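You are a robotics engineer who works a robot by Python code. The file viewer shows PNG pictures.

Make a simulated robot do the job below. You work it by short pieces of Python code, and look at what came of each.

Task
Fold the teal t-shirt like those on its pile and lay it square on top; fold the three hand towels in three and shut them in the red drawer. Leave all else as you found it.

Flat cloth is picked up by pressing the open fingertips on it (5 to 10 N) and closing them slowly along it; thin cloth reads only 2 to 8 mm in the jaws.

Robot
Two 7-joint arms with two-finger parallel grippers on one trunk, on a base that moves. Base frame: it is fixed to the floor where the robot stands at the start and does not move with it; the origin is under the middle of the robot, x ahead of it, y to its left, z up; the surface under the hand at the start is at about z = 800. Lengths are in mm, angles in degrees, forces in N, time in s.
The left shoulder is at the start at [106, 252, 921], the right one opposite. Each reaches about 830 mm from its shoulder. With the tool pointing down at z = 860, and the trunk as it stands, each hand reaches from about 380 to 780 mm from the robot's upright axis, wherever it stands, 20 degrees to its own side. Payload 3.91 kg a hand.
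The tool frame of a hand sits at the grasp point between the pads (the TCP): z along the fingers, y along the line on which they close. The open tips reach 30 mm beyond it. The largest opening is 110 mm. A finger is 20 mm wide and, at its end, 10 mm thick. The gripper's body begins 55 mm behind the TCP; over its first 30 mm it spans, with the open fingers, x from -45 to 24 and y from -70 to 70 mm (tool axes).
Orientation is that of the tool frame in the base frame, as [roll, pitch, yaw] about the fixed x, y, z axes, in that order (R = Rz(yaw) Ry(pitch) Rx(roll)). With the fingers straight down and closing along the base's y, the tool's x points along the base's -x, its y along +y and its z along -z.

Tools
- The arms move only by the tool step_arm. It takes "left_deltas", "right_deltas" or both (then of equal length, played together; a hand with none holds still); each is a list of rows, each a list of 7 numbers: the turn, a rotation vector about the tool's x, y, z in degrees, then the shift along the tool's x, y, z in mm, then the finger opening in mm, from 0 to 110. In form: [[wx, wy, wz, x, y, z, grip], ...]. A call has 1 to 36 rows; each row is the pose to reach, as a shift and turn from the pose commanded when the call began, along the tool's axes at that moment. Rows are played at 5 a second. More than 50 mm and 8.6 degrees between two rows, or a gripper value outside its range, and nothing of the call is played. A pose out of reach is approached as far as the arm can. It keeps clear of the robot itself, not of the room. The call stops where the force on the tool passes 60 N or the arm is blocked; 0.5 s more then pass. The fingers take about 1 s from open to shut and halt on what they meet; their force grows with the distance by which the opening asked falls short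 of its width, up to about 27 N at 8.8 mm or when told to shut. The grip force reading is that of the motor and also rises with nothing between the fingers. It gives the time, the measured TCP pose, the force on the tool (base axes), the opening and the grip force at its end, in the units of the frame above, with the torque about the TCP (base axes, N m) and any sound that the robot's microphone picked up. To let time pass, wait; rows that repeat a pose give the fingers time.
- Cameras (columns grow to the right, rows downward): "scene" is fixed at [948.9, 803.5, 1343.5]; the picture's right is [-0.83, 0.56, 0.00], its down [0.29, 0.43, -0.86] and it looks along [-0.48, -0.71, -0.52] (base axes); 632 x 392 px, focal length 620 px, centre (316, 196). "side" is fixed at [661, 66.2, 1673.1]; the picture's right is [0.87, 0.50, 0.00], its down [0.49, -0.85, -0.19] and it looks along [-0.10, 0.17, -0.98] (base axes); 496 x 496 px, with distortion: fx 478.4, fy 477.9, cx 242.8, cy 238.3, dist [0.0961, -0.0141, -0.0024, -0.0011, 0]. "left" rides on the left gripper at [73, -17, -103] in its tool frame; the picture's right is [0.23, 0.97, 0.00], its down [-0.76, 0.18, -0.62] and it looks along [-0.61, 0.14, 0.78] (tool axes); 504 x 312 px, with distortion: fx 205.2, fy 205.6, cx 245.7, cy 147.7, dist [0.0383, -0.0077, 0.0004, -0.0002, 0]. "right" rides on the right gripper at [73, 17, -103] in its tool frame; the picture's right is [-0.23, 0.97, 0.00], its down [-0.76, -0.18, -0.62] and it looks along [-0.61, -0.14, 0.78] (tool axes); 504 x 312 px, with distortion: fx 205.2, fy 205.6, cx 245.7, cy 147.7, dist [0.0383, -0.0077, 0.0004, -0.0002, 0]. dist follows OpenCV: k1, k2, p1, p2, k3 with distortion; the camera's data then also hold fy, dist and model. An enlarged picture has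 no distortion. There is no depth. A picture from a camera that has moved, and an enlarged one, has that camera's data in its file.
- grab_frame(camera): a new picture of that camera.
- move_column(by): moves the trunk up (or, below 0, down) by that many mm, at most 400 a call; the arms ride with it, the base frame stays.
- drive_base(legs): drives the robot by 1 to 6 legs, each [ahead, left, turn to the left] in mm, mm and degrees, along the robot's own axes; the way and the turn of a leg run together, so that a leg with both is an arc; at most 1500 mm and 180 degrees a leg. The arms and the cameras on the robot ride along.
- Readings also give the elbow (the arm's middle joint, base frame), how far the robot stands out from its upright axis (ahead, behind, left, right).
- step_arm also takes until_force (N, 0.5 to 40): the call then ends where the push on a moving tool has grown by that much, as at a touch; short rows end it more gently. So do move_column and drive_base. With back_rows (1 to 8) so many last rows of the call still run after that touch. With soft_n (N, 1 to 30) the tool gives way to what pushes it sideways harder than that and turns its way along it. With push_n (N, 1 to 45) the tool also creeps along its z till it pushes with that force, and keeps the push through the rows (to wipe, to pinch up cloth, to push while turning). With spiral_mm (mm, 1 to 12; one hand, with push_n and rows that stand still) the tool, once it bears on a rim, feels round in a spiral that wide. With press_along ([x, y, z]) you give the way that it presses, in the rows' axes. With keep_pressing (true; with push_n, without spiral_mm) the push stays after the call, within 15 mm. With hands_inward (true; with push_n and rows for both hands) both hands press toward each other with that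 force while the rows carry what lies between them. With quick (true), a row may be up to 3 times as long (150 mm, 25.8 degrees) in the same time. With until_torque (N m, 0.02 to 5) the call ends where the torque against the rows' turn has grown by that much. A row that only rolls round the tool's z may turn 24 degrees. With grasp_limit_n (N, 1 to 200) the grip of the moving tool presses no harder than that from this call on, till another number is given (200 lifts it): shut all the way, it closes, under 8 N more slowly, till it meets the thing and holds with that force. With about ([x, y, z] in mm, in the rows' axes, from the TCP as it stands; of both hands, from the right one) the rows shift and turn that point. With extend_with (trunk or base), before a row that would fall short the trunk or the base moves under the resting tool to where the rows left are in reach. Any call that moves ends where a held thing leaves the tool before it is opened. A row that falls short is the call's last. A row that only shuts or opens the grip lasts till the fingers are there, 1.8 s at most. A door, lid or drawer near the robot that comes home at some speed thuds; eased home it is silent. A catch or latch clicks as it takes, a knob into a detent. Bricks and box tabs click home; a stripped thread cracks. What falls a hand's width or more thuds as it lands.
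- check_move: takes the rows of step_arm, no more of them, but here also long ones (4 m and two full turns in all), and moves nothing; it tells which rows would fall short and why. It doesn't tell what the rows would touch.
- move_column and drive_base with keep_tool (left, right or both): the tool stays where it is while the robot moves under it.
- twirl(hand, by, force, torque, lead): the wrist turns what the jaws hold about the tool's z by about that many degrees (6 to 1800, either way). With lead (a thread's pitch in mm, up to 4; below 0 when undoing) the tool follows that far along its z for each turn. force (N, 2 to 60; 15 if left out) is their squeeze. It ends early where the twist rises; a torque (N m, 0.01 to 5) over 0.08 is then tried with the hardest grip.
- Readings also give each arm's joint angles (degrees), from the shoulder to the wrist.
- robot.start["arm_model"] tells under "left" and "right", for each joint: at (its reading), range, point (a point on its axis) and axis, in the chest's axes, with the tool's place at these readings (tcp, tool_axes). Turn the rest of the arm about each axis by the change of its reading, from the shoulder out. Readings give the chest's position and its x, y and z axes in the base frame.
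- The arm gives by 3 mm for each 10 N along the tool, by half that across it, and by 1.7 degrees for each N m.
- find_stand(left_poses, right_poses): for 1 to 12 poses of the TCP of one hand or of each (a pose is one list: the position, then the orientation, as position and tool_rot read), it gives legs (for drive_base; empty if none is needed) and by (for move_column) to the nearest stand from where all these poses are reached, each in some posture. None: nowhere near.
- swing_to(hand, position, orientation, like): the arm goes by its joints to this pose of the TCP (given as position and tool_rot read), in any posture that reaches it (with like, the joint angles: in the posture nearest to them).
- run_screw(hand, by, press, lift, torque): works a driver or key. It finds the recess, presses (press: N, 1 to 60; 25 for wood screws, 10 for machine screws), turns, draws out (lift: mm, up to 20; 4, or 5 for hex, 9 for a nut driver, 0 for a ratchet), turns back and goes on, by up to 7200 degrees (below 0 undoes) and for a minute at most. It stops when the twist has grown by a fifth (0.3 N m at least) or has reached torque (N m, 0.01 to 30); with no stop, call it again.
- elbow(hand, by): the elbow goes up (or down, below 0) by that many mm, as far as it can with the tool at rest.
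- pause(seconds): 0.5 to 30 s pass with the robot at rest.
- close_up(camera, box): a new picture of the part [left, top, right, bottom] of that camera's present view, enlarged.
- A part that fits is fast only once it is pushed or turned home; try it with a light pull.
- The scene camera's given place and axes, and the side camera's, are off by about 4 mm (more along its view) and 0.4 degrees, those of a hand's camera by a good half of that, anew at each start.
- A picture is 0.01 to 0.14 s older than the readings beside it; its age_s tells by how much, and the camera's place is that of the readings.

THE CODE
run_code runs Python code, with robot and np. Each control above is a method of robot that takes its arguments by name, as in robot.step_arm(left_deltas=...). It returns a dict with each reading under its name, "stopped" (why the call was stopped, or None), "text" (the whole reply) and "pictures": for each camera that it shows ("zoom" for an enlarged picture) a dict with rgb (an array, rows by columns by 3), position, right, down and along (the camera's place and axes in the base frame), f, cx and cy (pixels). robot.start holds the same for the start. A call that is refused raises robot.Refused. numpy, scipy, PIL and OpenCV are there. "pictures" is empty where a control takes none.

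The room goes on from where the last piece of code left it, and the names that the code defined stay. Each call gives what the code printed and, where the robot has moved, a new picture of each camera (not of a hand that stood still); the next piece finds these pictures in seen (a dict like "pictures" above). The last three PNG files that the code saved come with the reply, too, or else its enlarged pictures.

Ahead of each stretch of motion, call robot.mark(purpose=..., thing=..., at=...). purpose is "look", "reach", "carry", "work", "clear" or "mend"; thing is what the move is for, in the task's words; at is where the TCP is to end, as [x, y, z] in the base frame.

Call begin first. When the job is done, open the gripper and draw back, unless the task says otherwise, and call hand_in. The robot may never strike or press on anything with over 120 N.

Request:
begin()

```text
The code runs in /workdir/runs/start0.
time_s: 0.0
left_position: [454.2, 292.5, 1013.3]
left_tool_rot: [-179.6, 0.2, -179.6]
left_wrist_force: [0.0, 0.0, 0.0]
left_moment: [0.0, 0.0, 0.0]
left_finger_gap: 109.9
left_grip_force: 0.0
left_joint angles: [21.9, 135.4, 44.1, 102.1, 135.9, -94.9, 39.8]
left_elbow: [205.0, 471.0, 1152.9]
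right_position: [468.0, -81.4, 1035.0]
right_tool_rot: [-179.8, 0.2, 179.6]
right_wrist_force: [0.0, 0.0, 0.0]
right_moment: [0.0, 0.0, 0.0]
right_finger_gap: 109.9
right_grip_force: 0.0
right_joint angles: [163.0, 21.5, -80.0, 88.1, -58.3, 111.2, -104.2]
right_elbow: [372.0, -346.0, 1100.0]
trunk travel left (down, up): [-182.0, 332.0]
robot x, y, heading: [3.1, 0.9, 0.1]
stands out: [520.0, 320.0, 550.0, 420.0]
chest position: [91.1, 0.1, 934.0]
chest axes: [[0.7656, 0.0, -0.6433], [0.0, 1.0, 0.0], [0.6433, 0.0, 0.7656]]
at 0 s; pictures: scene, right, left, side
```

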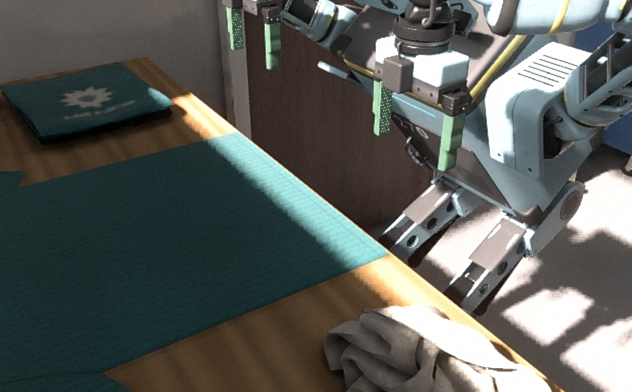

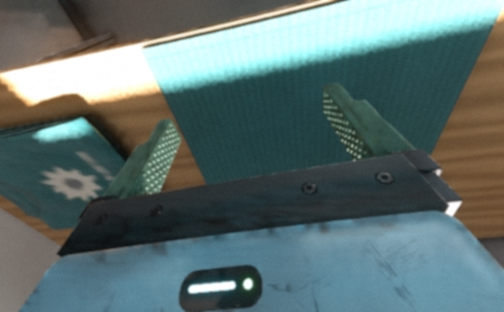

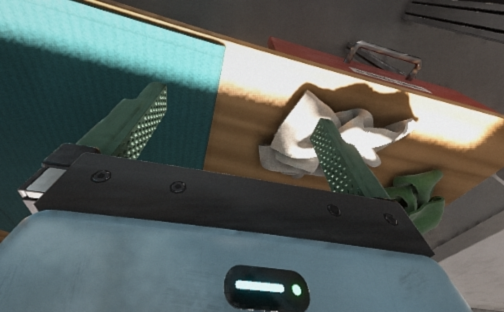

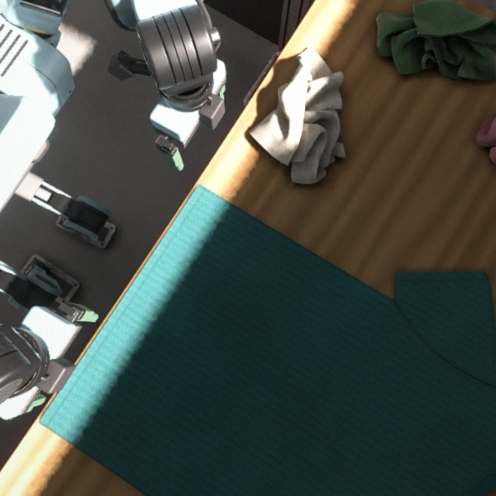

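```python
import numpy as np, cv2, json
from PIL import Image
from scipy.spatial.transform import Rotation as Rot
print(robot.start.keys())
for k,v in robot.start['pictures'].items():
    print(k,{a:(b if a!='rgb' else b.shape) for a,b in v.items()})
print(robot.start['arm_model'])
print(robot.start['text'])
P=robot.start['pictures']
def save(img,name,s=1):
    im=Image.fromarray(np.asarray(img).astype(np.uint8))
    if s!=1: im=im.resize((int(im.width*s),int(im.height*s)),Image.LANCZOS)
    im.save(name)
z=robot.close_up(camera='scene',box=[0,40,200,165])
print(z['text'])
save(z['pictures']['zoom']['rgb'],'a.png')
z=robot.close_up(camera='side',box=[0,0,496,496])
save(z['pictures']['zoom']['rgb'],'b.png')
z=robot.close_up(camera='right',box=[0,80,180,260])
save(z['pictures']['zoom']['rgb'],'c.png')
```

```text
dict_keys(['stopped', 'text', 'time_s', 'left_position', 'left_tool_rot', 'left_wrist_force', 'left_moment', 'left_finger_gap', 'left_grip_force', 'left_joint angles', 'left_elbow', 'right_position', 'right_tool_rot', 'right_wrist_force', 'right_moment', 'right_finger_gap', 'right_grip_force', 'right_joint angles', 'right_elbow', 'trunk travel left (down, up)', 'robot x, y, heading', 'stands out', 'chest position', 'chest axes', 'pictures', 'arm_model'])
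scene {'position': array([ 948.9,  803.5, 1343.5]), 'right': array([-0.8268,  0.5625,  0.    ]), 'down': array([ 0.2916,  0.4286, -0.8552]), 'along': array([-0.481 , -0.7071, -0.5184]), 'f': 620.0, 'cx': 316.0, 'cy': 196.0, 'age_s': 0.065, 'rgb': (392, 632, 3)}
right {'position': array([ 394.6,  -63.7, 1137.7]), 'right': array([ 0.2347,  0.9721, -0.0026]), 'down': array([ 0.7582, -0.1814,  0.6263]), 'along': array([ 0.6083, -0.149 , -0.7796]), 'f': 205.2, 'cx': 245.7, 'cy': 147.7, 'fy': 205.6, 'dist': array([ 0.0383, -0.0077,  0.0004, -0.0002,  0.    ]), 'model': 'radial', 'age_s': 0.042, 'rgb': (312, 504, 3)}
left {'position': array([ 381.8,  276.2, 1116.7]), 'right': array([-0.2339,  0.9723, -0.0073]), 'down': array([0.7588, 0.1873, 0.6237]), 'along': array([ 0.6078,  0.1404, -0.7816]), 'f': 205.2, 'cx': 245.7, 'cy': 147.7, 'fy': 205.6, 'dist': array([ 0.0383, -0.0077,  0.0004, -0.0002,  0.    ]), 'model': 'radial', 'age_s': 0.051, 'rgb': (312, 504, 3)}
side {'position': array([ 661. ,   66.2, 1673.1]), 'right': array([0.8658, 0.5004, 0.    ]), 'down': array([ 0.491 , -0.8496, -0.1927]), 'along': array([-0.0964,  0.1669, -0.9812]), 'f': 478.4, 'cx': 242.8, 'cy': 238.3, 'fy': 477.9, 'dist': array([ 0.0961, -0.0141, -0.0024, -0.0011,  0.    ]), 'model': 'radial', 'age_s': 0.078, 'rgb': (496, 496, 3)}
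{'left': {'at': [21.86, 135.41, 44.11, 102.1, 135.87, -94.9, 39.83], 'range': [[-66.0, 170.0], [-23.0, 147.0], [-147.0, 147.0], [2.0, 144.0], [-164.0, 164.0], [-115.0, 115.0], [-172.0, 172.0]], 'point': [[20.0, 182.0, 0.0], [20.0, 252.0, 0.0], [-6.5, 322.1, 66.0], [-53.7, 470.7, 241.6], [-6.4, 426.1, 321.2], [104.1, 294.1, 439.5], [139.7, 293.7, 397.5]], 'axis': [[0.0, -1.0, 0.0], [0.9281, 0.0, 0.3723], [0.2652, -0.702, -0.661], [0.8337, 0.5113, -0.2086], [-0.5292, 0.6319, -0.5662], [-0.4886, -0.7725, -0.4055], [-0.6459, 0.0078, 0.7634]], 'slides': [False, False, False, False, False, False, False], 'tcp': [226.9, 292.6, 294.4], 'tool_axes': [[-0.7634, -0.0072, -0.6459], [-0.0005, 0.9999, -0.0106], [0.6459, -0.0078, -0.7634]]}, 'right': {'at': [163.02, 21.48, -79.95, 88.13, -58.28, 111.22, -104.15], 'range': [[-66.0, 170.0], [-23.0, 147.0], [-147.0, 147.0], [2.0, 144.0], [-164.0, 164.0], [-115.0, 115.0], [-172.0, 172.0]], 'point': [[20.0, -182.0, 0.0], [20.0, -252.0, 0.0], [47.1, -288.6, 88.9], [108.6, -346.4, 308.1], [111.6, -269.4, 376.1], [100.6, -80.6, 464.8], [136.2, -80.9, 422.9]], 'axis': [[0.0, -1.0, 0.0], [0.9564, 0.0, -0.292], [0.2717, -0.3662, 0.89], [-0.9604, -0.1623, 0.2264], [-0.0526, 0.9038, 0.4247], [-0.7377, 0.2514, -0.6266], [0.6465, -0.0043, -0.7629]], 'slides': [False, False, False, False, False, False, False], 'tcp': [223.5, -81.4, 319.9], 'tool_axes': [[-0.7629, 0.0072, -0.6465], [0.0083, 1.0, 0.0014], [0.6465, -0.0043, -0.7629]]}}
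time_s: 0.0
left_position: [454.2, 292.5, 1013.3]
left_tool_rot: [-179.6, 0.2, -179.6]
left_wrist_force: [0.0, 0.0, 0.0]
left_moment: [0.0, 0.0, 0.0]
left_finger_gap: 109.9
left_grip_force: 0.0
left_joint angles: [21.9, 135.4, 44.1, 102.1, 135.9, -94.9, 39.8]
left_elbow: [205.0, 471.0, 1152.9]
right_position: [468.0, -81.4, 1035.0]
right_tool_rot: [-179.8, 0.2, 179.6]
right_wrist_force: [0.0, 0.0, 0.0]
right_moment: [0.0, 0.0, 0.0]
right_finger_gap: 109.9
right_grip_force: 0.0
right_joint angles: [163.0, 21.5, -80.0, 88.1, -58.3, 111.2, -104.2]
right_elbow: [372.0, -346.0, 1100.0]
trunk travel left (down, up): [-182.0, 332.0]
robot x, y, heading: [3.1, 0.9, 0.1]
stands out: [520.0, 320.0, 550.0, 420.0]
chest position: [91.1, 0.1, 934.0]
chest axes: [[0.7656, 0.0, -0.6433], [0.0, 1.0, 0.0], [0.6433, 0.0, 0.7656]]
3.14 times; it has an f, cx and cy of its own
at 0 s; pictures: a.png, b.png, c.png
```

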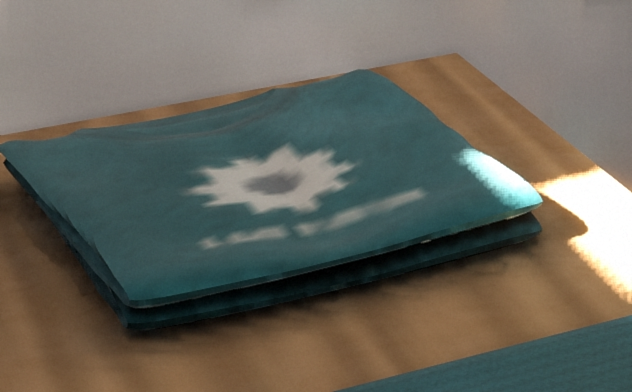

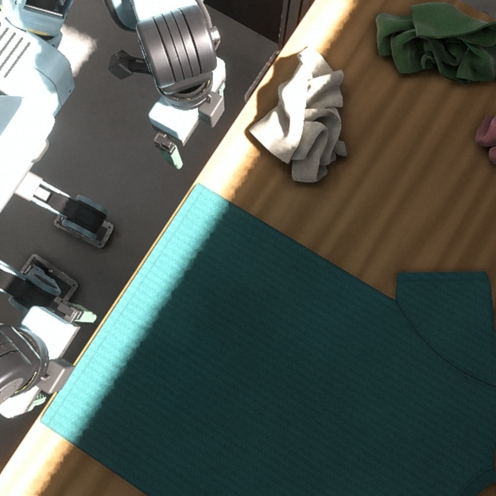

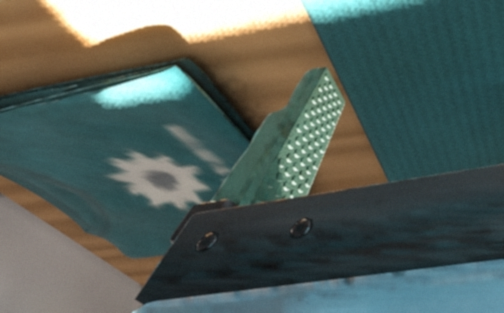

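```python
def proj(cam,X):
    X=np.asarray(X,float); d=X-cam['position']
    x=d@cam['right']; y=d@cam['down']; z=d@cam['along']
    z=np.where(z<1,np.nan,z)
    a=x/z;b=y/z
    if 'dist' in cam and cam['dist'] is not None:
        k1,k2,p1,p2,k3=cam['dist']; r2=a*a+b*b
        r2c=np.minimum(r2,4)
        rad=1+k1*r2c+k2*r2c**2+k3*r2c**3
        a,b=a*rad+2*p1*a*b+p2*(r2+2*a*a), b*rad+p1*(r2+2*b*b)+2*p2*a*b
    return np.stack([cam['f']*a+cam['cx'],cam.get('fy',cam['f'])*b+cam['cy']],-1)
def ray(cam,u,v):
    a=(u-cam['cx'])/cam['f']; b=(v-cam['cy'])/cam.get('fy',cam['f'])
    if 'dist' in cam and cam['dist'] is not None:
        a0,b0=a,b
        k1,k2,p1,p2,k3=cam['dist']
        for i in range(30):
            r2=a*a+b*b; rad=1+k1*r2+k2*r2**2+k3*r2**3
            a,b=(a0-2*p1*a*b-p2*(r2+2*a*a))/rad,(b0-p1*(r2+2*b*b)-2*p2*a*b)/rad
    d=a*cam['right']+b*cam['down']+cam['along']
    return d/np.linalg.norm(d)
def px(cam,u,v,z=800):
    d=ray(cam,u,v); t=(z-cam['position'][2])/d[2]
    return np.round(cam['position']+t*d,1)
def tri(*obs):
    A=np.zeros((3,3));b=np.zeros(3)
    for cam,u,v in obs:
        d=ray(cam,u,v);M=np.eye(3)-np.outer(d,d);A+=M;b+=M@cam['position']
    X=np.linalg.solve(A,b)
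    return np.round(X,1),[round(float(np.linalg.norm(np.cross(X-c['position'],ray(c,u,v)))),1) for c,u,v in obs]
def ortho(cam,xr=(350,1250),yr=(-800,1000),z=800,s=0.6,grid=100,gain=1.0,gamma=0.7):
    # picture: up=+x, left=+y
    H=int((xr[1]-xr[0])*s);W=int((yr[1]-yr[0])*s)
    xs=xr[1]-(np.arange(H)+.5)/s; ys=yr[1]-(np.arange(W)+.5)/s
    X=np.stack(np.broadcast_arrays(xs[:,None],ys[None,:],z),-1)
    uv=np.nan_to_num(proj(cam,X),nan=-100).astype(np.float32)
    im=cv2.remap(np.ascontiguousarray(cam['rgb']),uv[...,0],uv[...,1],cv2.INTER_CUBIC)
    im=(255*np.clip(gain*im/255.,0,1)**gamma).astype(np.uint8)
    if grid:
        ov=im.copy()
        for x in range(int(np.ceil(xr[0]/grid))*grid,int(xr[1])+1,grid):
            r=int((xr[1]-x)*s); cv2.line(ov,(0,r),(W,r),(255,255,0),1); cv2.putText(im,str(x),(2,r-2),0,0.38,(255,255,0),1);cv2.putText(ov,str(x),(2,r-2),0,0.38,(255,255,0),1)
        for y in range(int(np.ceil(yr[0]/grid))*grid,int(yr[1])+1,grid):
            c=int((yr[1]-y)*s); cv2.line(ov,(c,0),(c,H),(255,255,0),1); cv2.putText(im,str(y),(c+2,H-4),0,0.38,(255,255,0),1);cv2.putText(ov,str(y),(c+2,H-4),0,0.38,(255,255,0),1)
        im=cv2.addWeighted(im,0.75,ov,0.25,0)
    return im
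save(ortho(P['scene']),'a.png');save(ortho(P['side']),'b.png')
save(np.vstack([ortho(P['left']),ortho(P['right'])]),'c.png')
print(tri((P['scene'],388,253),(P['side'],199,185),(P['left'],225,45)))
print(tri((P['scene'],238,133),(P['side'],40,423),(P['right'],144,47)))
print(tri((P['scene'],103,373),(P['side'],394,299)))
```

```text
(array([453.9, 261.6, 806.5]), [0.1, 0.9, 0.8])
(array([ 436.4, -232.3,  798.5]), [0.9, 1.9, 1.6])
(array([867.1, 253.1, 803.4]), [1.4, 1.4])
at 0 s; pictures: a.png, b.png, c.png
```

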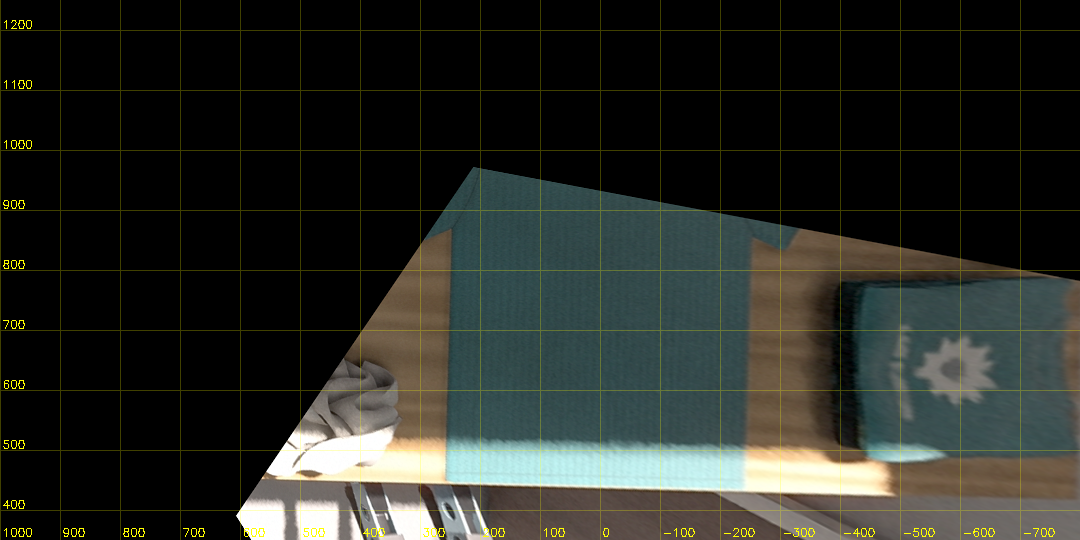

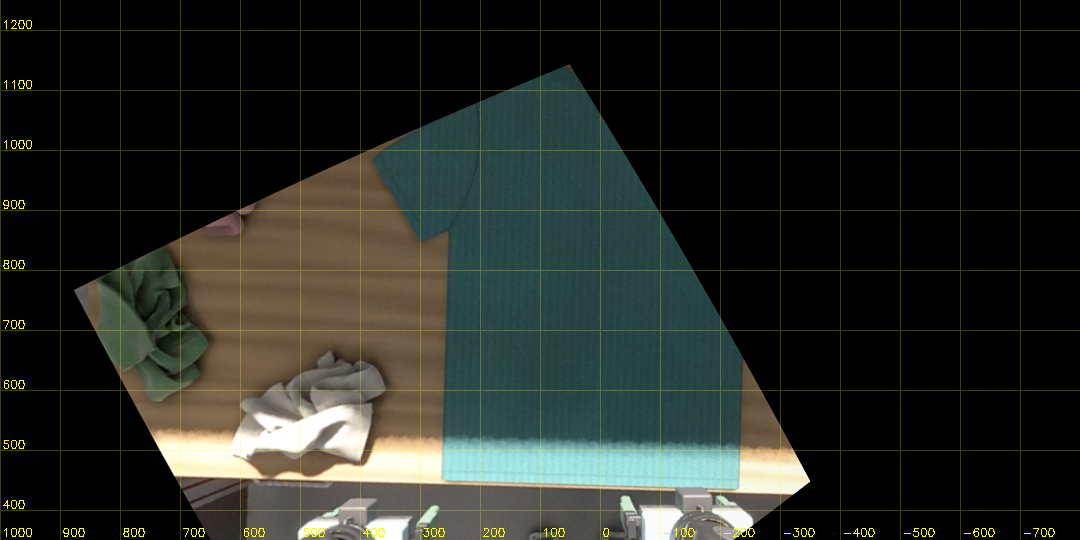

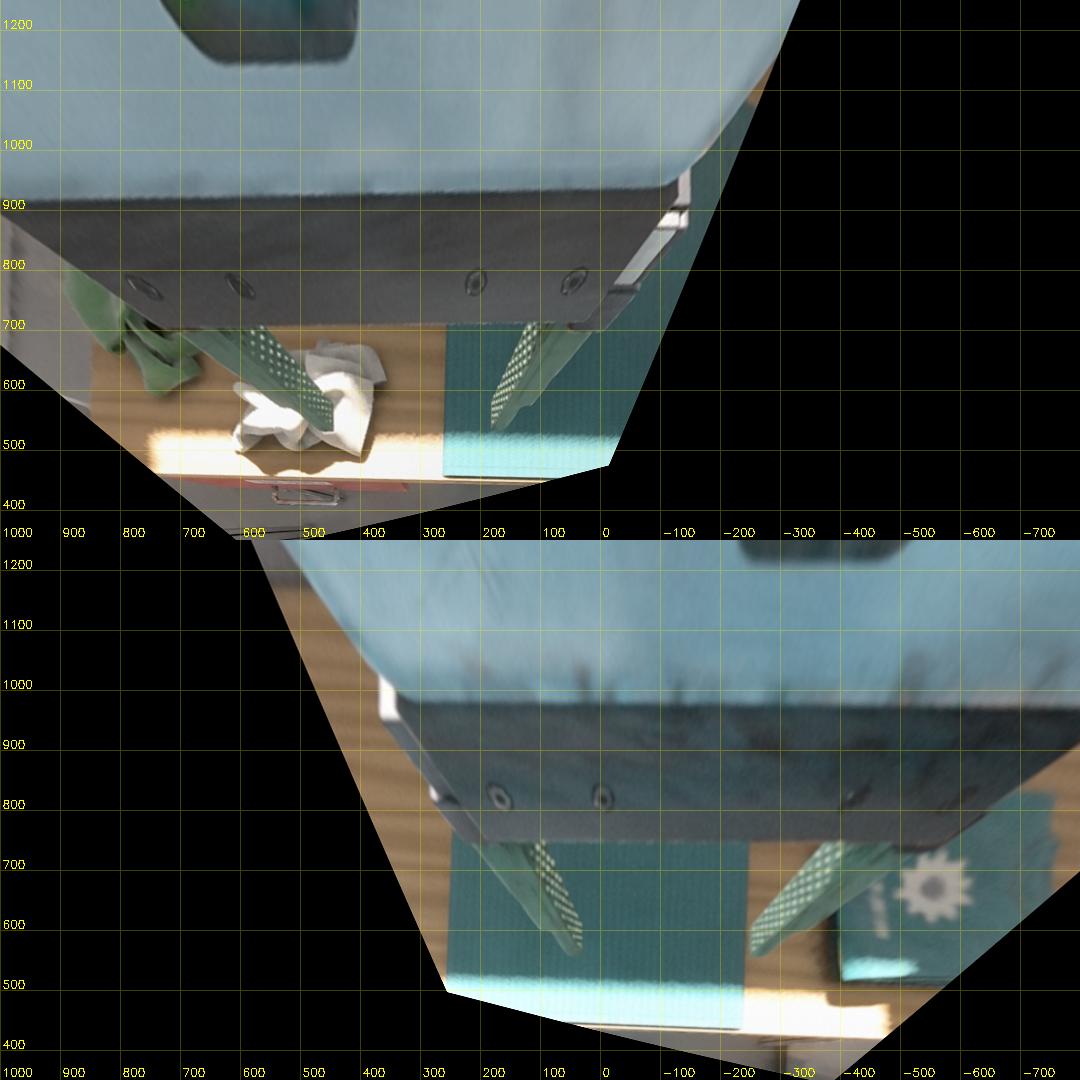

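```python
def zoom(cam,box,name=None,s=1,gamma=1.0):
    z=robot.close_up(camera=cam,box=[int(b) for b in box])['pictures']['zoom']
    if name: save(255*(z['rgb']/255.)**gamma,name,s)
    return z
z1=zoom('scene',[0,70,110,150],'a.png',1.6,0.6)
z2=zoom('scene',[80,50,190,130],'b.png',1.6,0.6)
z3=zoom('left',[250,20,500,175],'c.png',2,0.7)
print(z1['rgb'].shape,z2['rgb'].shape)
```

```text
(392, 632, 3) (392, 632, 3)
at 0 s; pictures: a.png, b.png, c.png
```

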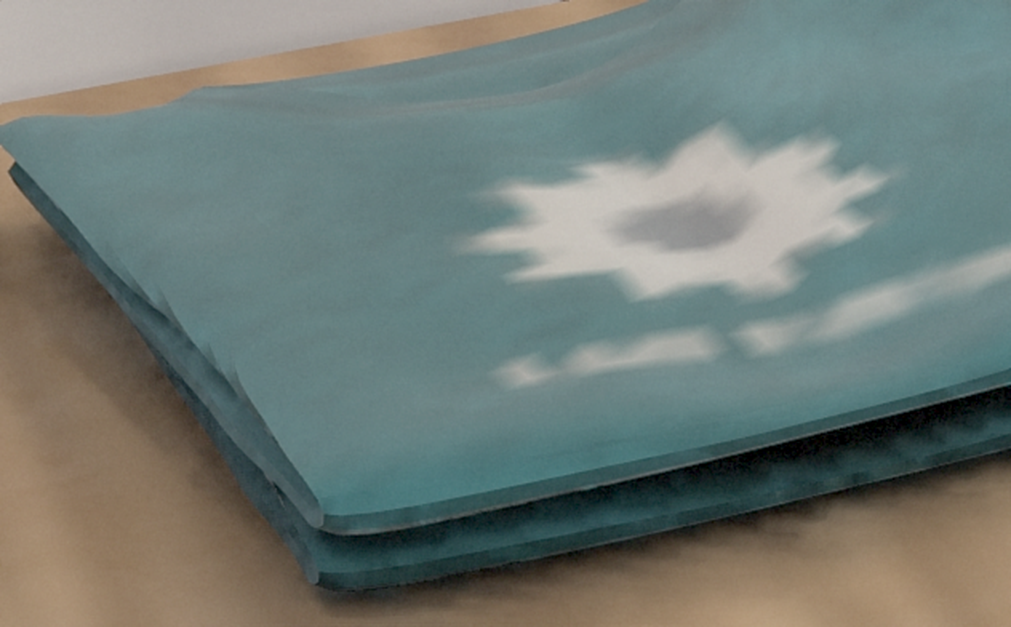

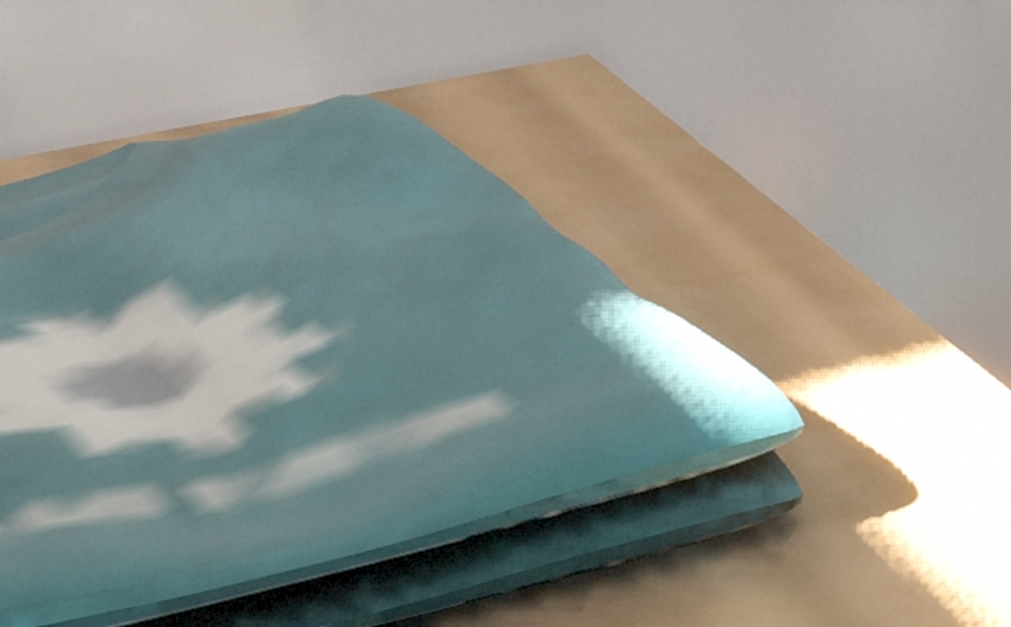

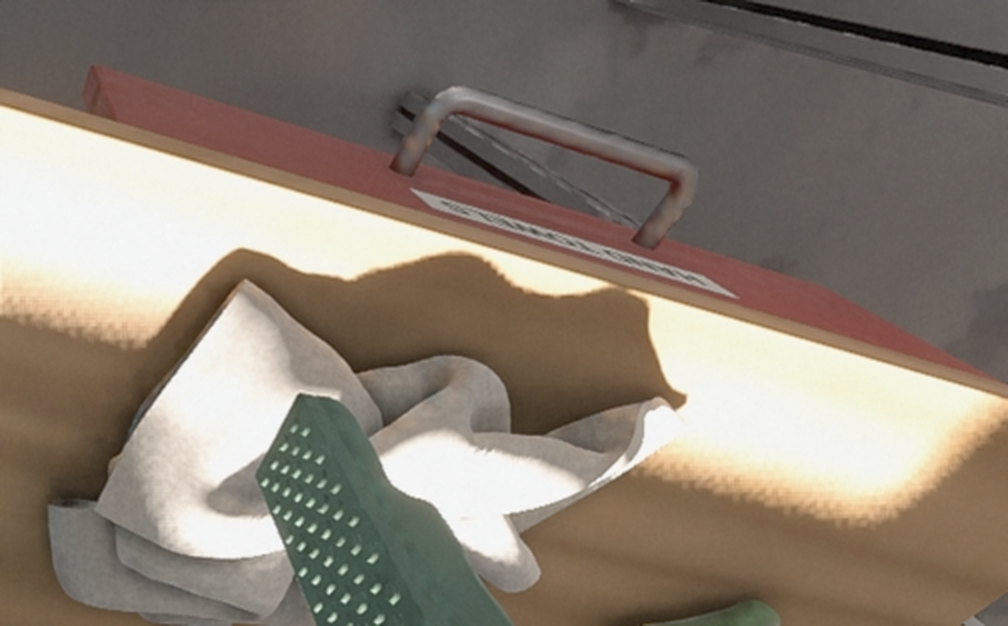

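```python
z4=zoom('right',[0,90,150,240],'a.png',2,0.6)
z5=zoom('side',[215,20,335,140],'b.png',2,0.6)
z6=zoom('side',[370,250,496,496],'c.png',2,0.5)
print(z4['rgb'].shape,z5['rgb'].shape,z6['rgb'].shape)
```

```text
(313, 504, 3) (496, 496, 3) (496, 496, 3)
at 0 s; pictures: a.png, b.png, c.png
```

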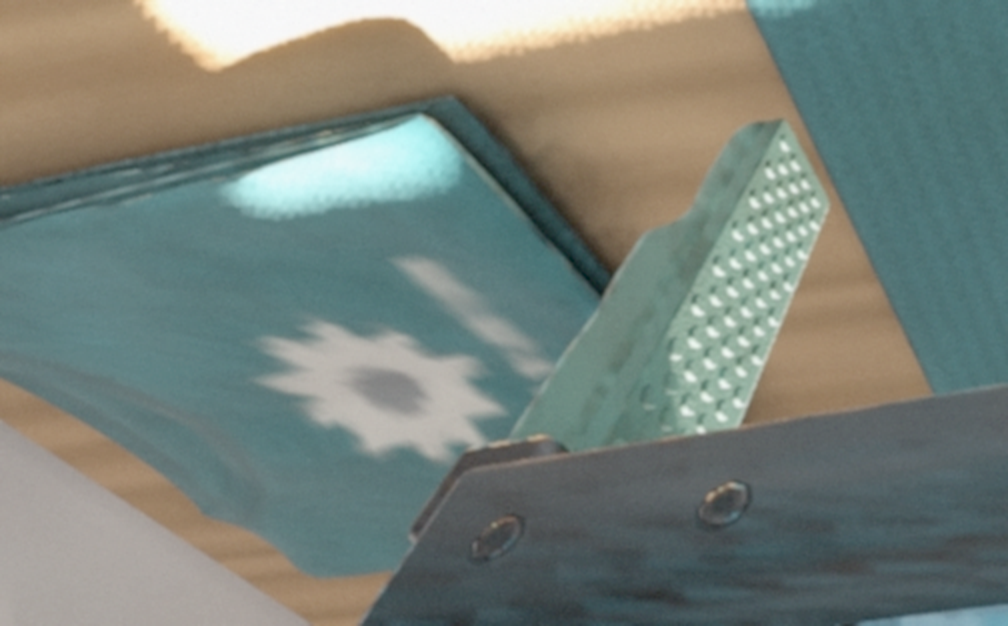

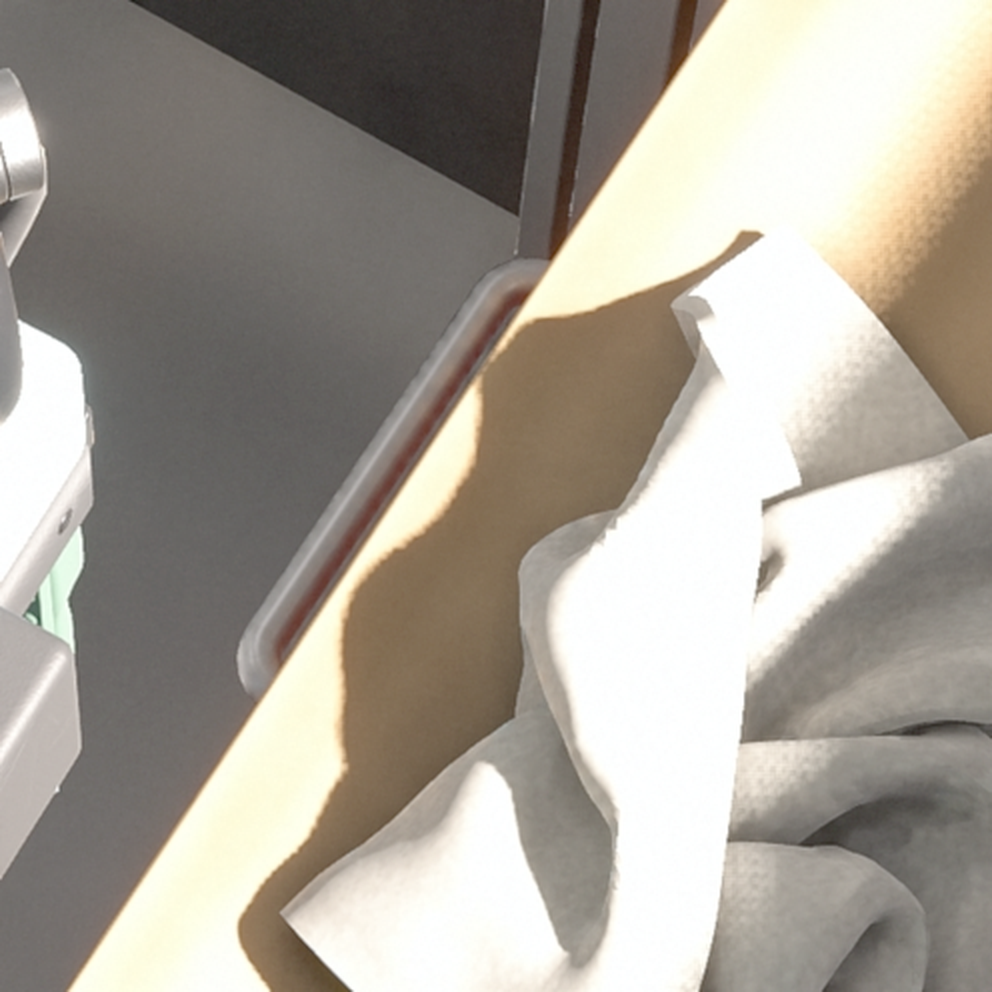

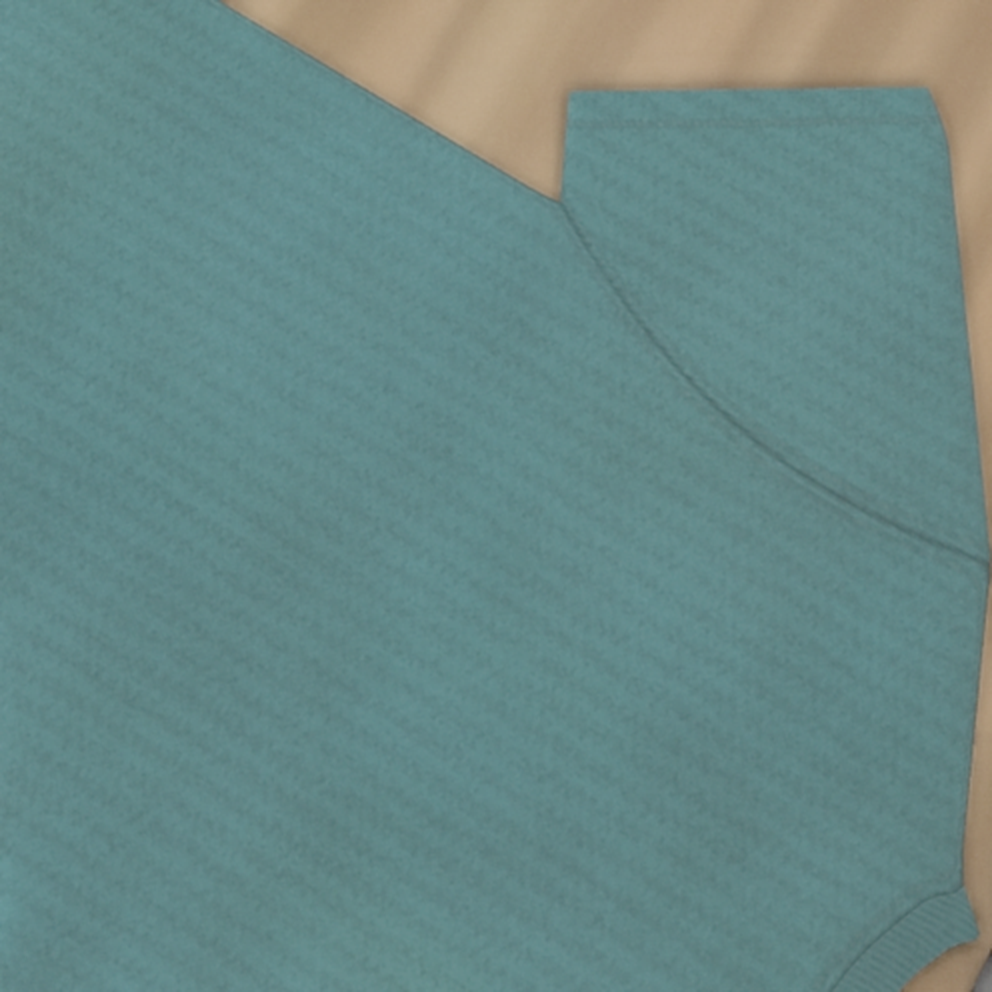

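```python
print('pile top near fold corner',tri((z2,802/1.6,425/1.6),(z4,420/2,116/2)))
print('pile low near fold corner',tri((z2,800/1.6,498/1.6),(z4,453/2,98/2)))
print('gear',tri((z1,688/1.6,222/1.6),(z4,387/2,388/2)))
print('far collar corner',tri((z1,5/1.6,122/1.6),(z4,310/2,575/2)))
for zz in (825,835):
  print(zz,'far fold corner',px(z1,322/1.6,520/1.6,zz),'near fold',px(z2,802/1.6,425/1.6,zz),'near collar',px(z2,350/1.6,96/1.6,zz),'far collar',px(z1,5/1.6,122/1.6,zz))
print('low far fold',px(z1,315/1.6,580/1.6,808))
print('table corner',px(z2,588/1.6,55/1.6,800))
print('handle',tri((z3,452/2,97/2),(z5,255/2,660/2)),tri((z3,688/2,172/2),(z5,508/2,275/2)))
for n,u,v in [('armpit',562,203),('cuff in',569,93),('cuff out',932,90),('shoulder',990,565),('neck',962,888),('collar',978,935),('table edge',985,975)]:
    print(n,px(z6,u/2,v/2,802))
print(px(P['side'],199,185,802),px(P['side'],40,423,802))
print(px(P['scene'],388,253,802),px(P['scene'],238,133,802),px(P['scene'],103,373,802),px(P['scene'],19,187,802),px(P['scene'],24,172,802))
print(px(P['left'],225,45,802),px(P['right'],144,47,802))
```

```text
pile top near fold corner (array([ 508.9, -382.9,  826. ]), [1.4, 1.4])
pile low near fold corner (array([ 512. , -383.4,  805.3]), [1.3, 1.3])
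gear (array([ 648.4, -520. ,  825.3]), [0.9, 0.9])
far collar corner (array([ 790.8, -700.4,  828.4]), [0.3, 0.3])
825 far fold corner [ 779.5 -382.8  825. ] near fold [ 507.9 -388.2  825. ] near collar [ 520.2 -721.   825. ] far collar [ 789.7 -711.4  825. ]
835 far fold corner [ 782.8 -359.9  835. ] near fold [ 516.4 -365.2  835. ] near collar [ 528.5 -691.6  835. ] far collar [ 792.7 -682.1  835. ]
low far fold [ 783.8 -387.4  808. ]
table corner [ 418.2 -790.   800. ]
handle (array([420.3, 495.3, 703.7]), [1.4, 1.4]) (array([422.9, 628.7, 696.8]), [2.6, 2.6])
armpit [866.  252.8 802. ]
cuff in [847.  297.7 802. ]
cuff out [985.4 379.2 802. ]
shoulder [1090.7  207.1  802. ]
neck [1133.3   84.6  802. ]
collar [1146.3   71.5  802. ]
table edge [1155.    59.1  802. ]
[452.2 262.  802. ] [ 439.3 -230.9  802. ]
[449.9 257.1 802. ] [ 438.6 -227.3  802. ] [868.2 251.  802. ] [ 853.5 -248.3  802. ] [ 834.1 -299.6  802. ]
[455.6 261.9 802. ] [ 434.4 -230.1  802. ]
at 0 s; pictures: none, as the robot has not moved
```

```python
z7=zoom('scene',[270,0,632,330],'a.png',2,0.6)
z8=zoom('side',[0,0,240,440],'b.png',2,0.6)
print(z7['rgb'].shape,z8['rgb'].shape)
def D(yaw=0): return [180,0,180+yaw]
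for L,R in [([[975,365,828,180,0,180]],[[470,245,828,180,0,180]]),
            ([[975,365,828,180,0,180],[960,-90,835,180,0,180]],[[470,245,828,180,0,180],[465,55,835,180,0,180]]),
            ([[1100,110,828,180,0,180]],[[1100,-110,828,180,0,180]]),
            ([[470,130,828,180,0,180]],[[470,-110,828,180,0,180]]),
            ([[900,130,828,180,0,180]],[[900,-110,828,180,0,180]]),
            ]:
    r=robot.find_stand(left_poses=L,right_poses=R); print(r['text'])
```

```text
(392, 632, 3) (496, 496, 3)
legs: [[225.0, 375.0, 0.0], [0.0, 0.0, -60.0]]
by: 200.0
legs: None
by: None
legs: None
by: None
legs: []
by: 0.0
legs: [[375.0, 0.0, 0.0]]
by: 200.0
at 0 s; pictures: scene, side, a.png, b.png
```

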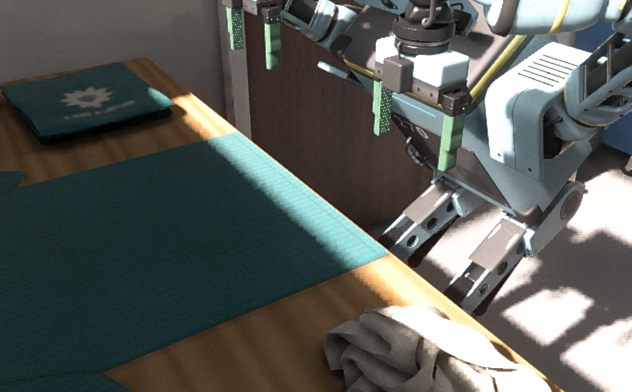

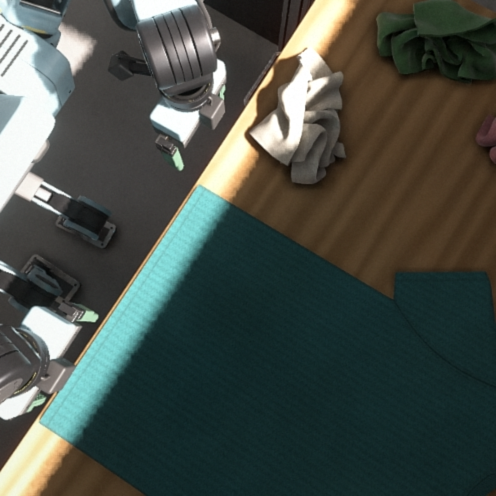

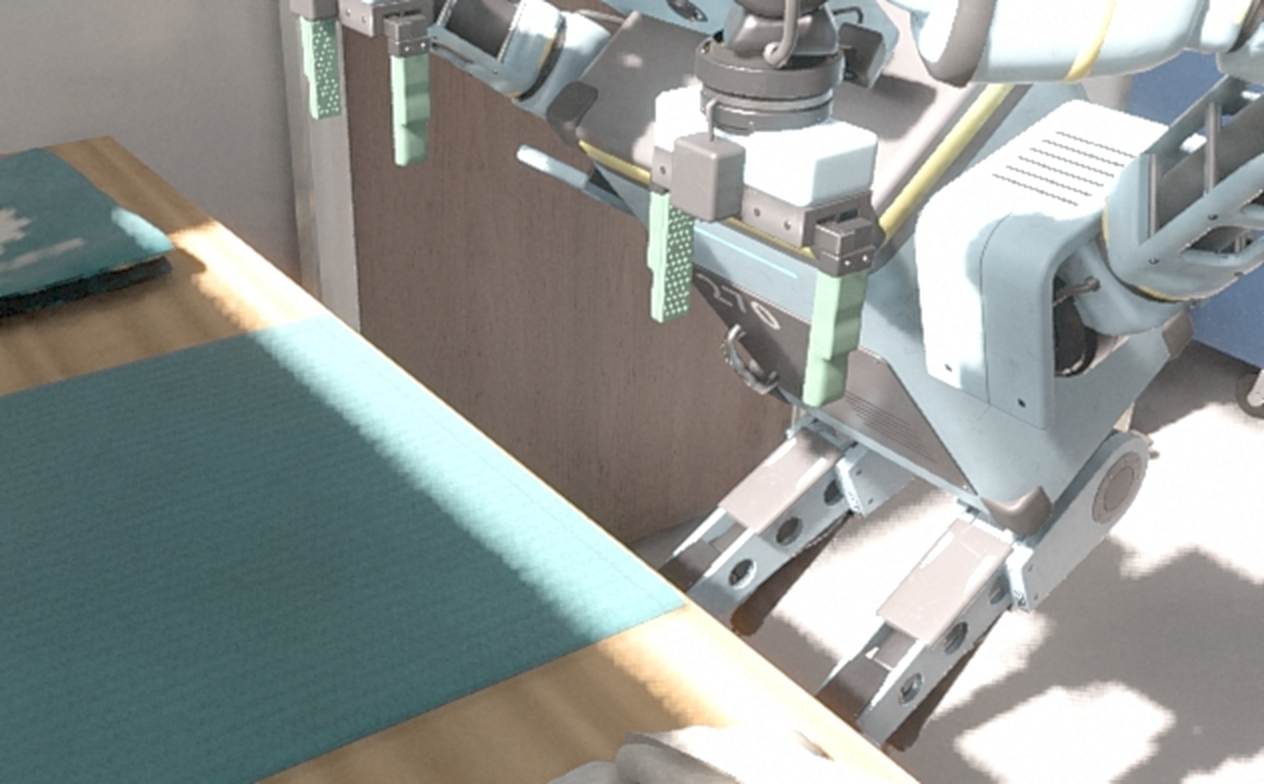

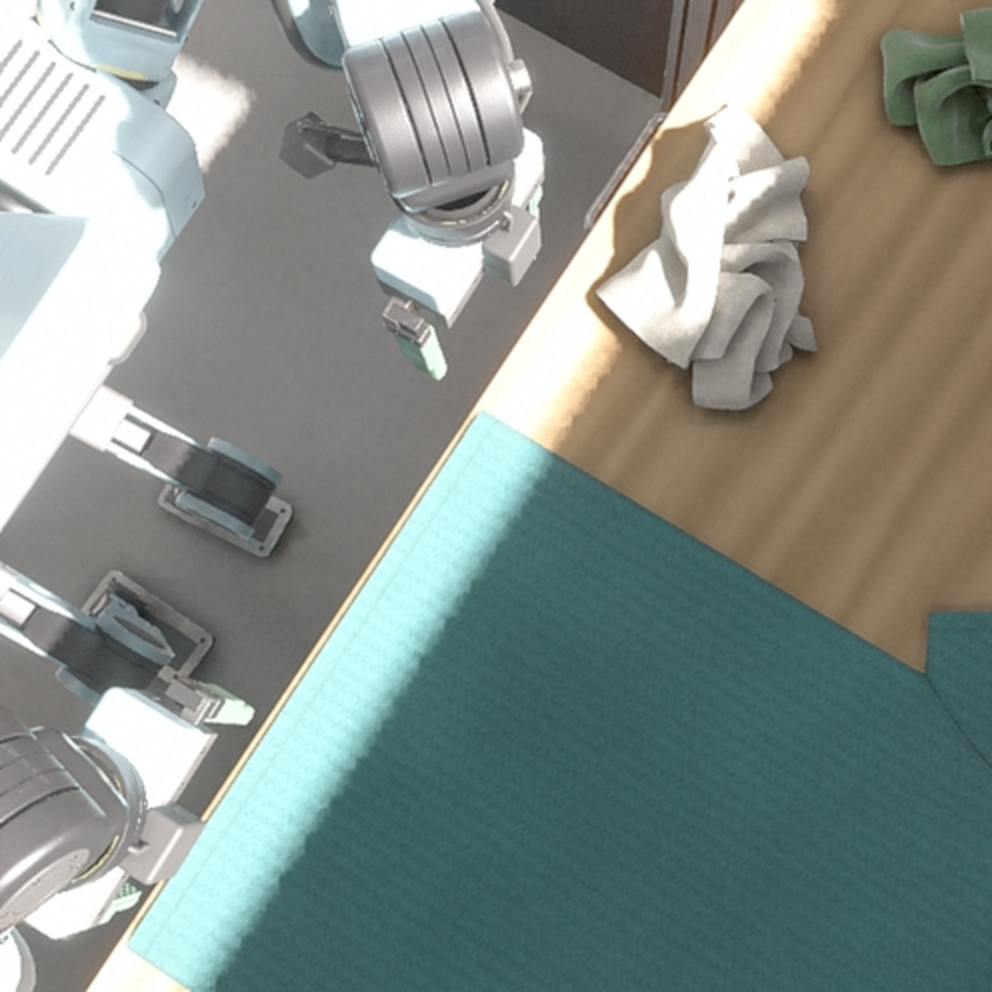

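```python
for x in range(660,1101,40):
    r=robot.find_stand(left_poses=[[x,130,828,180,0,180]],right_poses=[[x,-110,828,180,0,180]]); 
    r2=robot.find_stand(left_poses=[[x,250,828,180,0,180]]); 
    print(x,r['legs'],r['by'],'|',r2['legs'],r2['by'])
print(r.keys())
def RT(rpy): return Rot.from_euler('xyz',rpy,degrees=True)
S=robot.start
def row(p0,R0,p,R,g):
    return list(np.degrees((R0.inv()*R).as_rotvec()))+list(R0.inv().apply(np.array(p,float)-np.array(p0,float)))+[g]
for x in (700,740,780,850,975):
    r=robot.check_move(left_deltas=[row(S['left_position'],RT(S['left_tool_rot']),[x,300,828],RT([180,0,180]),100)])
    print(x,r['text'])
```

```text
660 [[75.0, 0.0, 0.0]] 0.0 | [[75.0, 0.0, 0.0]] 0.0
700 [[150.0, 0.0, 0.0]] 0.0 | [[150.0, 0.0, 0.0]] 0.0
740 [[150.0, 0.0, 0.0]] 0.0 | [[150.0, 0.0, 0.0]] 0.0
780 [[225.0, 0.0, 0.0]] 0.0 | [[225.0, 0.0, 0.0]] 0.0
820 [[225.0, 0.0, 0.0]] 0.0 | [[225.0, 0.0, 0.0]] 0.0
860 [[300.0, 0.0, 0.0]] 100.0 | [[225.0, 0.0, 0.0], [0.0, 0.0, -15.0]] 0.0
900 [[375.0, 0.0, 0.0]] 200.0 | [[225.0, 0.0, 0.0], [0.0, 0.0, -15.0]] 0.0
940 [[375.0, 0.0, 0.0]] 200.0 | [[225.0, 0.0, 0.0], [0.0, 0.0, -30.0]] 0.0
980 [[375.0, 0.0, 0.0]] 200.0 | [[300.0, 75.0, 0.0], [0.0, 0.0, -30.0]] 100.0
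1020 [[375.0, 0.0, 0.0]] 200.0 | [[300.0, 75.0, 0.0], [0.0, 0.0, -30.0]] 100.0
1060 None None | [[300.0, 75.0, 0.0], [0.0, 0.0, -30.0]] 100.0
1100 None None | [[300.0, 75.0, 0.0], [0.0, 0.0, -30.0]] 100.0
dict_keys(['stopped', 'text', 'legs', 'by', 'pictures'])
700 left hand would fall short: row 1 (row 1: joint 2 at its end (1 is at the shoulder); short by 26.0 mm and 0.0 degrees; another posture of the arm reaches the last pose; with extend_with the robot looks for a place from which the rows are in reach)
740 left hand would fall short: row 1 (row 1: joint 2 at its end (1 is at the shoulder); short by 81.0 mm and 0.0 degrees; another posture of the arm reaches the last pose; with extend_with the robot looks for a place from which the rows are in reach)
780 left hand would fall short: row 1 (row 1: joint 2 at its end (1 is at the shoulder); short by 132.0 mm and 0.0 degrees; no clear posture reaches the last pose from here; it does with the base 100.0 mm ahead and 0.0 to the left; it does with the tool turned by [0.0, -30.0, 0.0] degrees about the base axes; with extend_with the robot looks for a place from which the rows are in reach)
850 left hand would fall short: row 1 (row 1: joint 2 at its end (1 is at the shoulder); short by 211.0 mm and 0.0 degrees; no clear posture reaches the last pose from here; it does with the base 200.0 mm ahead and 0.0 to the left; with extend_with the robot looks for a place from which the rows are in reach)
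975 left hand would fall short: row 1 (row 1: joint 2 at its end (1 is at the shoulder); short by 346.0 mm and 0.0 degrees; no clear posture reaches the last pose from here; it does with the base 300.0 mm ahead and 0.0 to the left; with extend_with the robot looks for a place from which the rows are in reach)
at 0 s; pictures: scene, side
```

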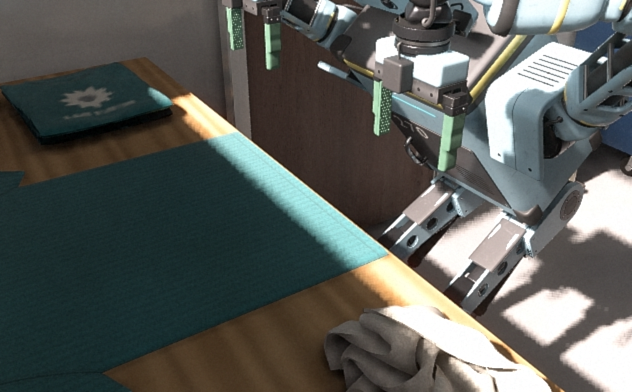

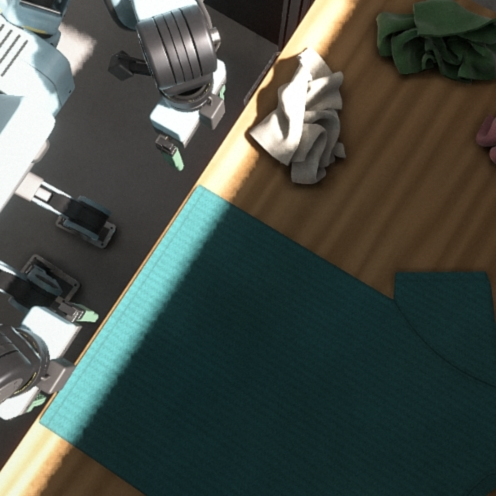

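```python
from scipy.optimize import least_squares
AM=robot.start['arm_model']
def rodr(a,t):
    K=np.array([[0,-a[2],a[1]],[a[2],0,-a[0]],[-a[1],a[0],0]])
    return np.eye(3)+np.sin(t)*K+(1-np.cos(t))*K@K
ARM={}
for h in ('left','right'):
    m=AM[h]; ax=np.array(m['axis']); ax/=np.linalg.norm(ax,axis=1)[:,None]
    ARM[h]=dict(q0=np.array(m['at']),lo=np.array(m['range'])[:,0],hi=np.array(m['range'])[:,1],pt=np.array(m['point']),ax=ax,tcp=np.array(m['tcp']),R=Rot.from_matrix(np.array(m['tool_axes']).T).as_matrix())
def fk(h,q):
    A=ARM[h];R=np.eye(3);t=np.zeros(3);pts=[];axs=[]
    for i in range(7):
        pts.append(R@A['pt'][i]+t);axs.append(R@A['ax'][i])
        Ri=rodr(A['ax'][i],np.radians(q[i]-A['q0'][i]))
        t=t+R@(A['pt'][i]-Ri@A['pt'][i]);R=R@Ri
    return R@A['tcp']+t,R@A['R'],np.array(pts),np.array(axs)
def ik(h,p,R,q,it=60,marg=3):
    A=ARM[h];q=np.array(q,float);lo=A['lo']+marg;hi=A['hi']-marg
    for k in range(it):
        pp,RR,pts,axs=fk(h,q)
        e=np.r_[(p-pp)/300,Rot.from_matrix(R@RR.T).as_rotvec()]
        if np.linalg.norm(e)<1e-3: break
        J=np.vstack([np.cross(axs,pp-pts).T/300,axs.T])
        w=np.ones(7)
        for _ in range(3):
            Jw=J*w; dq=w*(Jw.T@np.linalg.solve(Jw@Jw.T+0.003*np.eye(6),e))
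            bad=((q<=lo+1e-6)&(dq<0))|((q>=hi-1e-6)&(dq>0))
            if not bad.any(): break
            w[bad]=0
        dq=np.degrees(dq); dq*=min(1,20/max(1e-9,abs(dq).max()))
        q=np.clip(q+dq,lo,hi)
    pp,RR,pts,axs=fk(h,q)
    return q,np.linalg.norm(p-pp),np.degrees(Rot.from_matrix(R@RR.T).magnitude()),pts
Cp=np.array(S['chest position']);CR=np.array(S['chest axes']).T
for h in ('left','right'):
    p,R,pts,_=fk(h,S[h+'_joint angles']); print(CR@p+Cp,CR@pts[3]+Cp,Rot.from_matrix(CR@R).as_euler('xyz',degrees=True))
rng=np.random.default_rng(0)
for up in (0,100,200,300):
  for (x,y) in [(260,250),(400,130),(600,130),(700,250),(740,250)]:
    p=CR.T@(np.array([x,y,828])-Cp-[0,0,up]);R=CR.T@RT([180,0,180]).as_matrix()
    sols=[]
    for k in range(12):
        q,e,a,pts=ik('left',p,R,rng.uniform(ARM['left']['lo'],ARM['left']['hi']))
        if e<2 and a<1:
            mg=min((q-ARM['left']['lo']).min(),(ARM['left']['hi']-q).min()); sols.append((mg,np.round(q),np.round(CR@pts[3]+Cp+[0,0,up])))
    sols.sort(key=lambda s:-s[0])
    print(up,x,y,len(sols),sols[:1])
```

```text
[ 454.07900421  292.69514594 1013.62326181] [ 205.23706251  470.84660368 1153.54330059] [-179.52220159    0.20757798 -179.60945949]
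[ 468.38548886  -81.48095369 1034.88595248] [ 372.49507854 -346.40768852 1099.88741965] [-179.7592961     0.22047588  179.56347286]
0 260 250 0 []
0 400 130 8 [(np.float64(15.410007656847654), array([142.,  38., -83., 129., -74.,  95., -89.]), array([379., 436., 981.]))]
0 600 130 2 [(np.float64(4.5378003388536), array([ 165.,   18., -129.,   84.,  -52.,   72., -133.]), array([ 381.,  334., 1093.]))]
0 700 250 3 [(np.float64(22.183553817570385), array([ 148.,   23., -110.,   52.,  111.,  -90.,   26.]), array([ 411.,  359., 1008.]))]
0 740 250 8 [(np.float64(17.830438692504895), array([ 141.,    9., -104.,   20.,  105.,  -96.,   10.]), array([435., 276., 978.]))]
100 260 250 0 []
100 400 130 6 [(np.float64(10.26903867587204), array([112.,  37., -72., 132., -96., 105., -88.]), array([379., 429., 943.]))]
100 600 130 3 [(np.float64(11.375967123879832), array([ 116.,   25.,  -69.,   86.,   76., -104.,   57.]), array([413., 367., 953.]))]
100 700 250 8 [(np.float64(26.8892495016854), array([131.,  27., -94.,  56.,  93., -88.,  29.]), array([ 417.,  374., 1027.]))]
100 740 250 6 [(np.float64(17.783860714990126), array([123.,  13., -61.,  30.,  62., -97.,  14.]), array([436., 299., 993.]))]
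200 260 250 0 []
200 400 130 8 [(np.float64(11.960731184986955), array([  94.,   37.,  -72.,  128.,   64., -103.,   84.]), array([342., 428., 961.]))]
200 600 130 4 [(np.float64(39.1664528425445), array([ 130.,   24., -108.,   83.,  -88.,   72., -122.]), array([ 421.,  364., 1111.]))]
200 700 250 4 [(np.float64(29.623329597220575), array([ 131.,   22., -117.,   52.,  108.,  -70.,   26.]), array([ 425.,  352., 1114.]))]
200 740 250 5 [(np.float64(15.675442019149603), array([ 124.,    8., -111.,   18.,  109.,  -78.,    9.]), array([ 437.,  269., 1074.]))]
300 260 250 0 []
300 400 130 1 [(np.float64(25.014152328783368), array([ 93.,  37., -87., 119.,  55., -87.,  82.]), array([ 333.,  430., 1052.]))]
300 600 130 3 [(np.float64(40.245265358249284), array([ 109.,   22.,  -93.,   74., -106.,   75., -126.]), array([ 404.,  352., 1107.]))]
300 700 250 6 [(np.float64(28.208690317810934), array([ 119.,   15., -119.,   36.,  110.,  -63.,   19.]), array([ 426.,  313., 1146.]))]
300 740 250 0 []
at 0 s; pictures: none, as the robot has not moved
```

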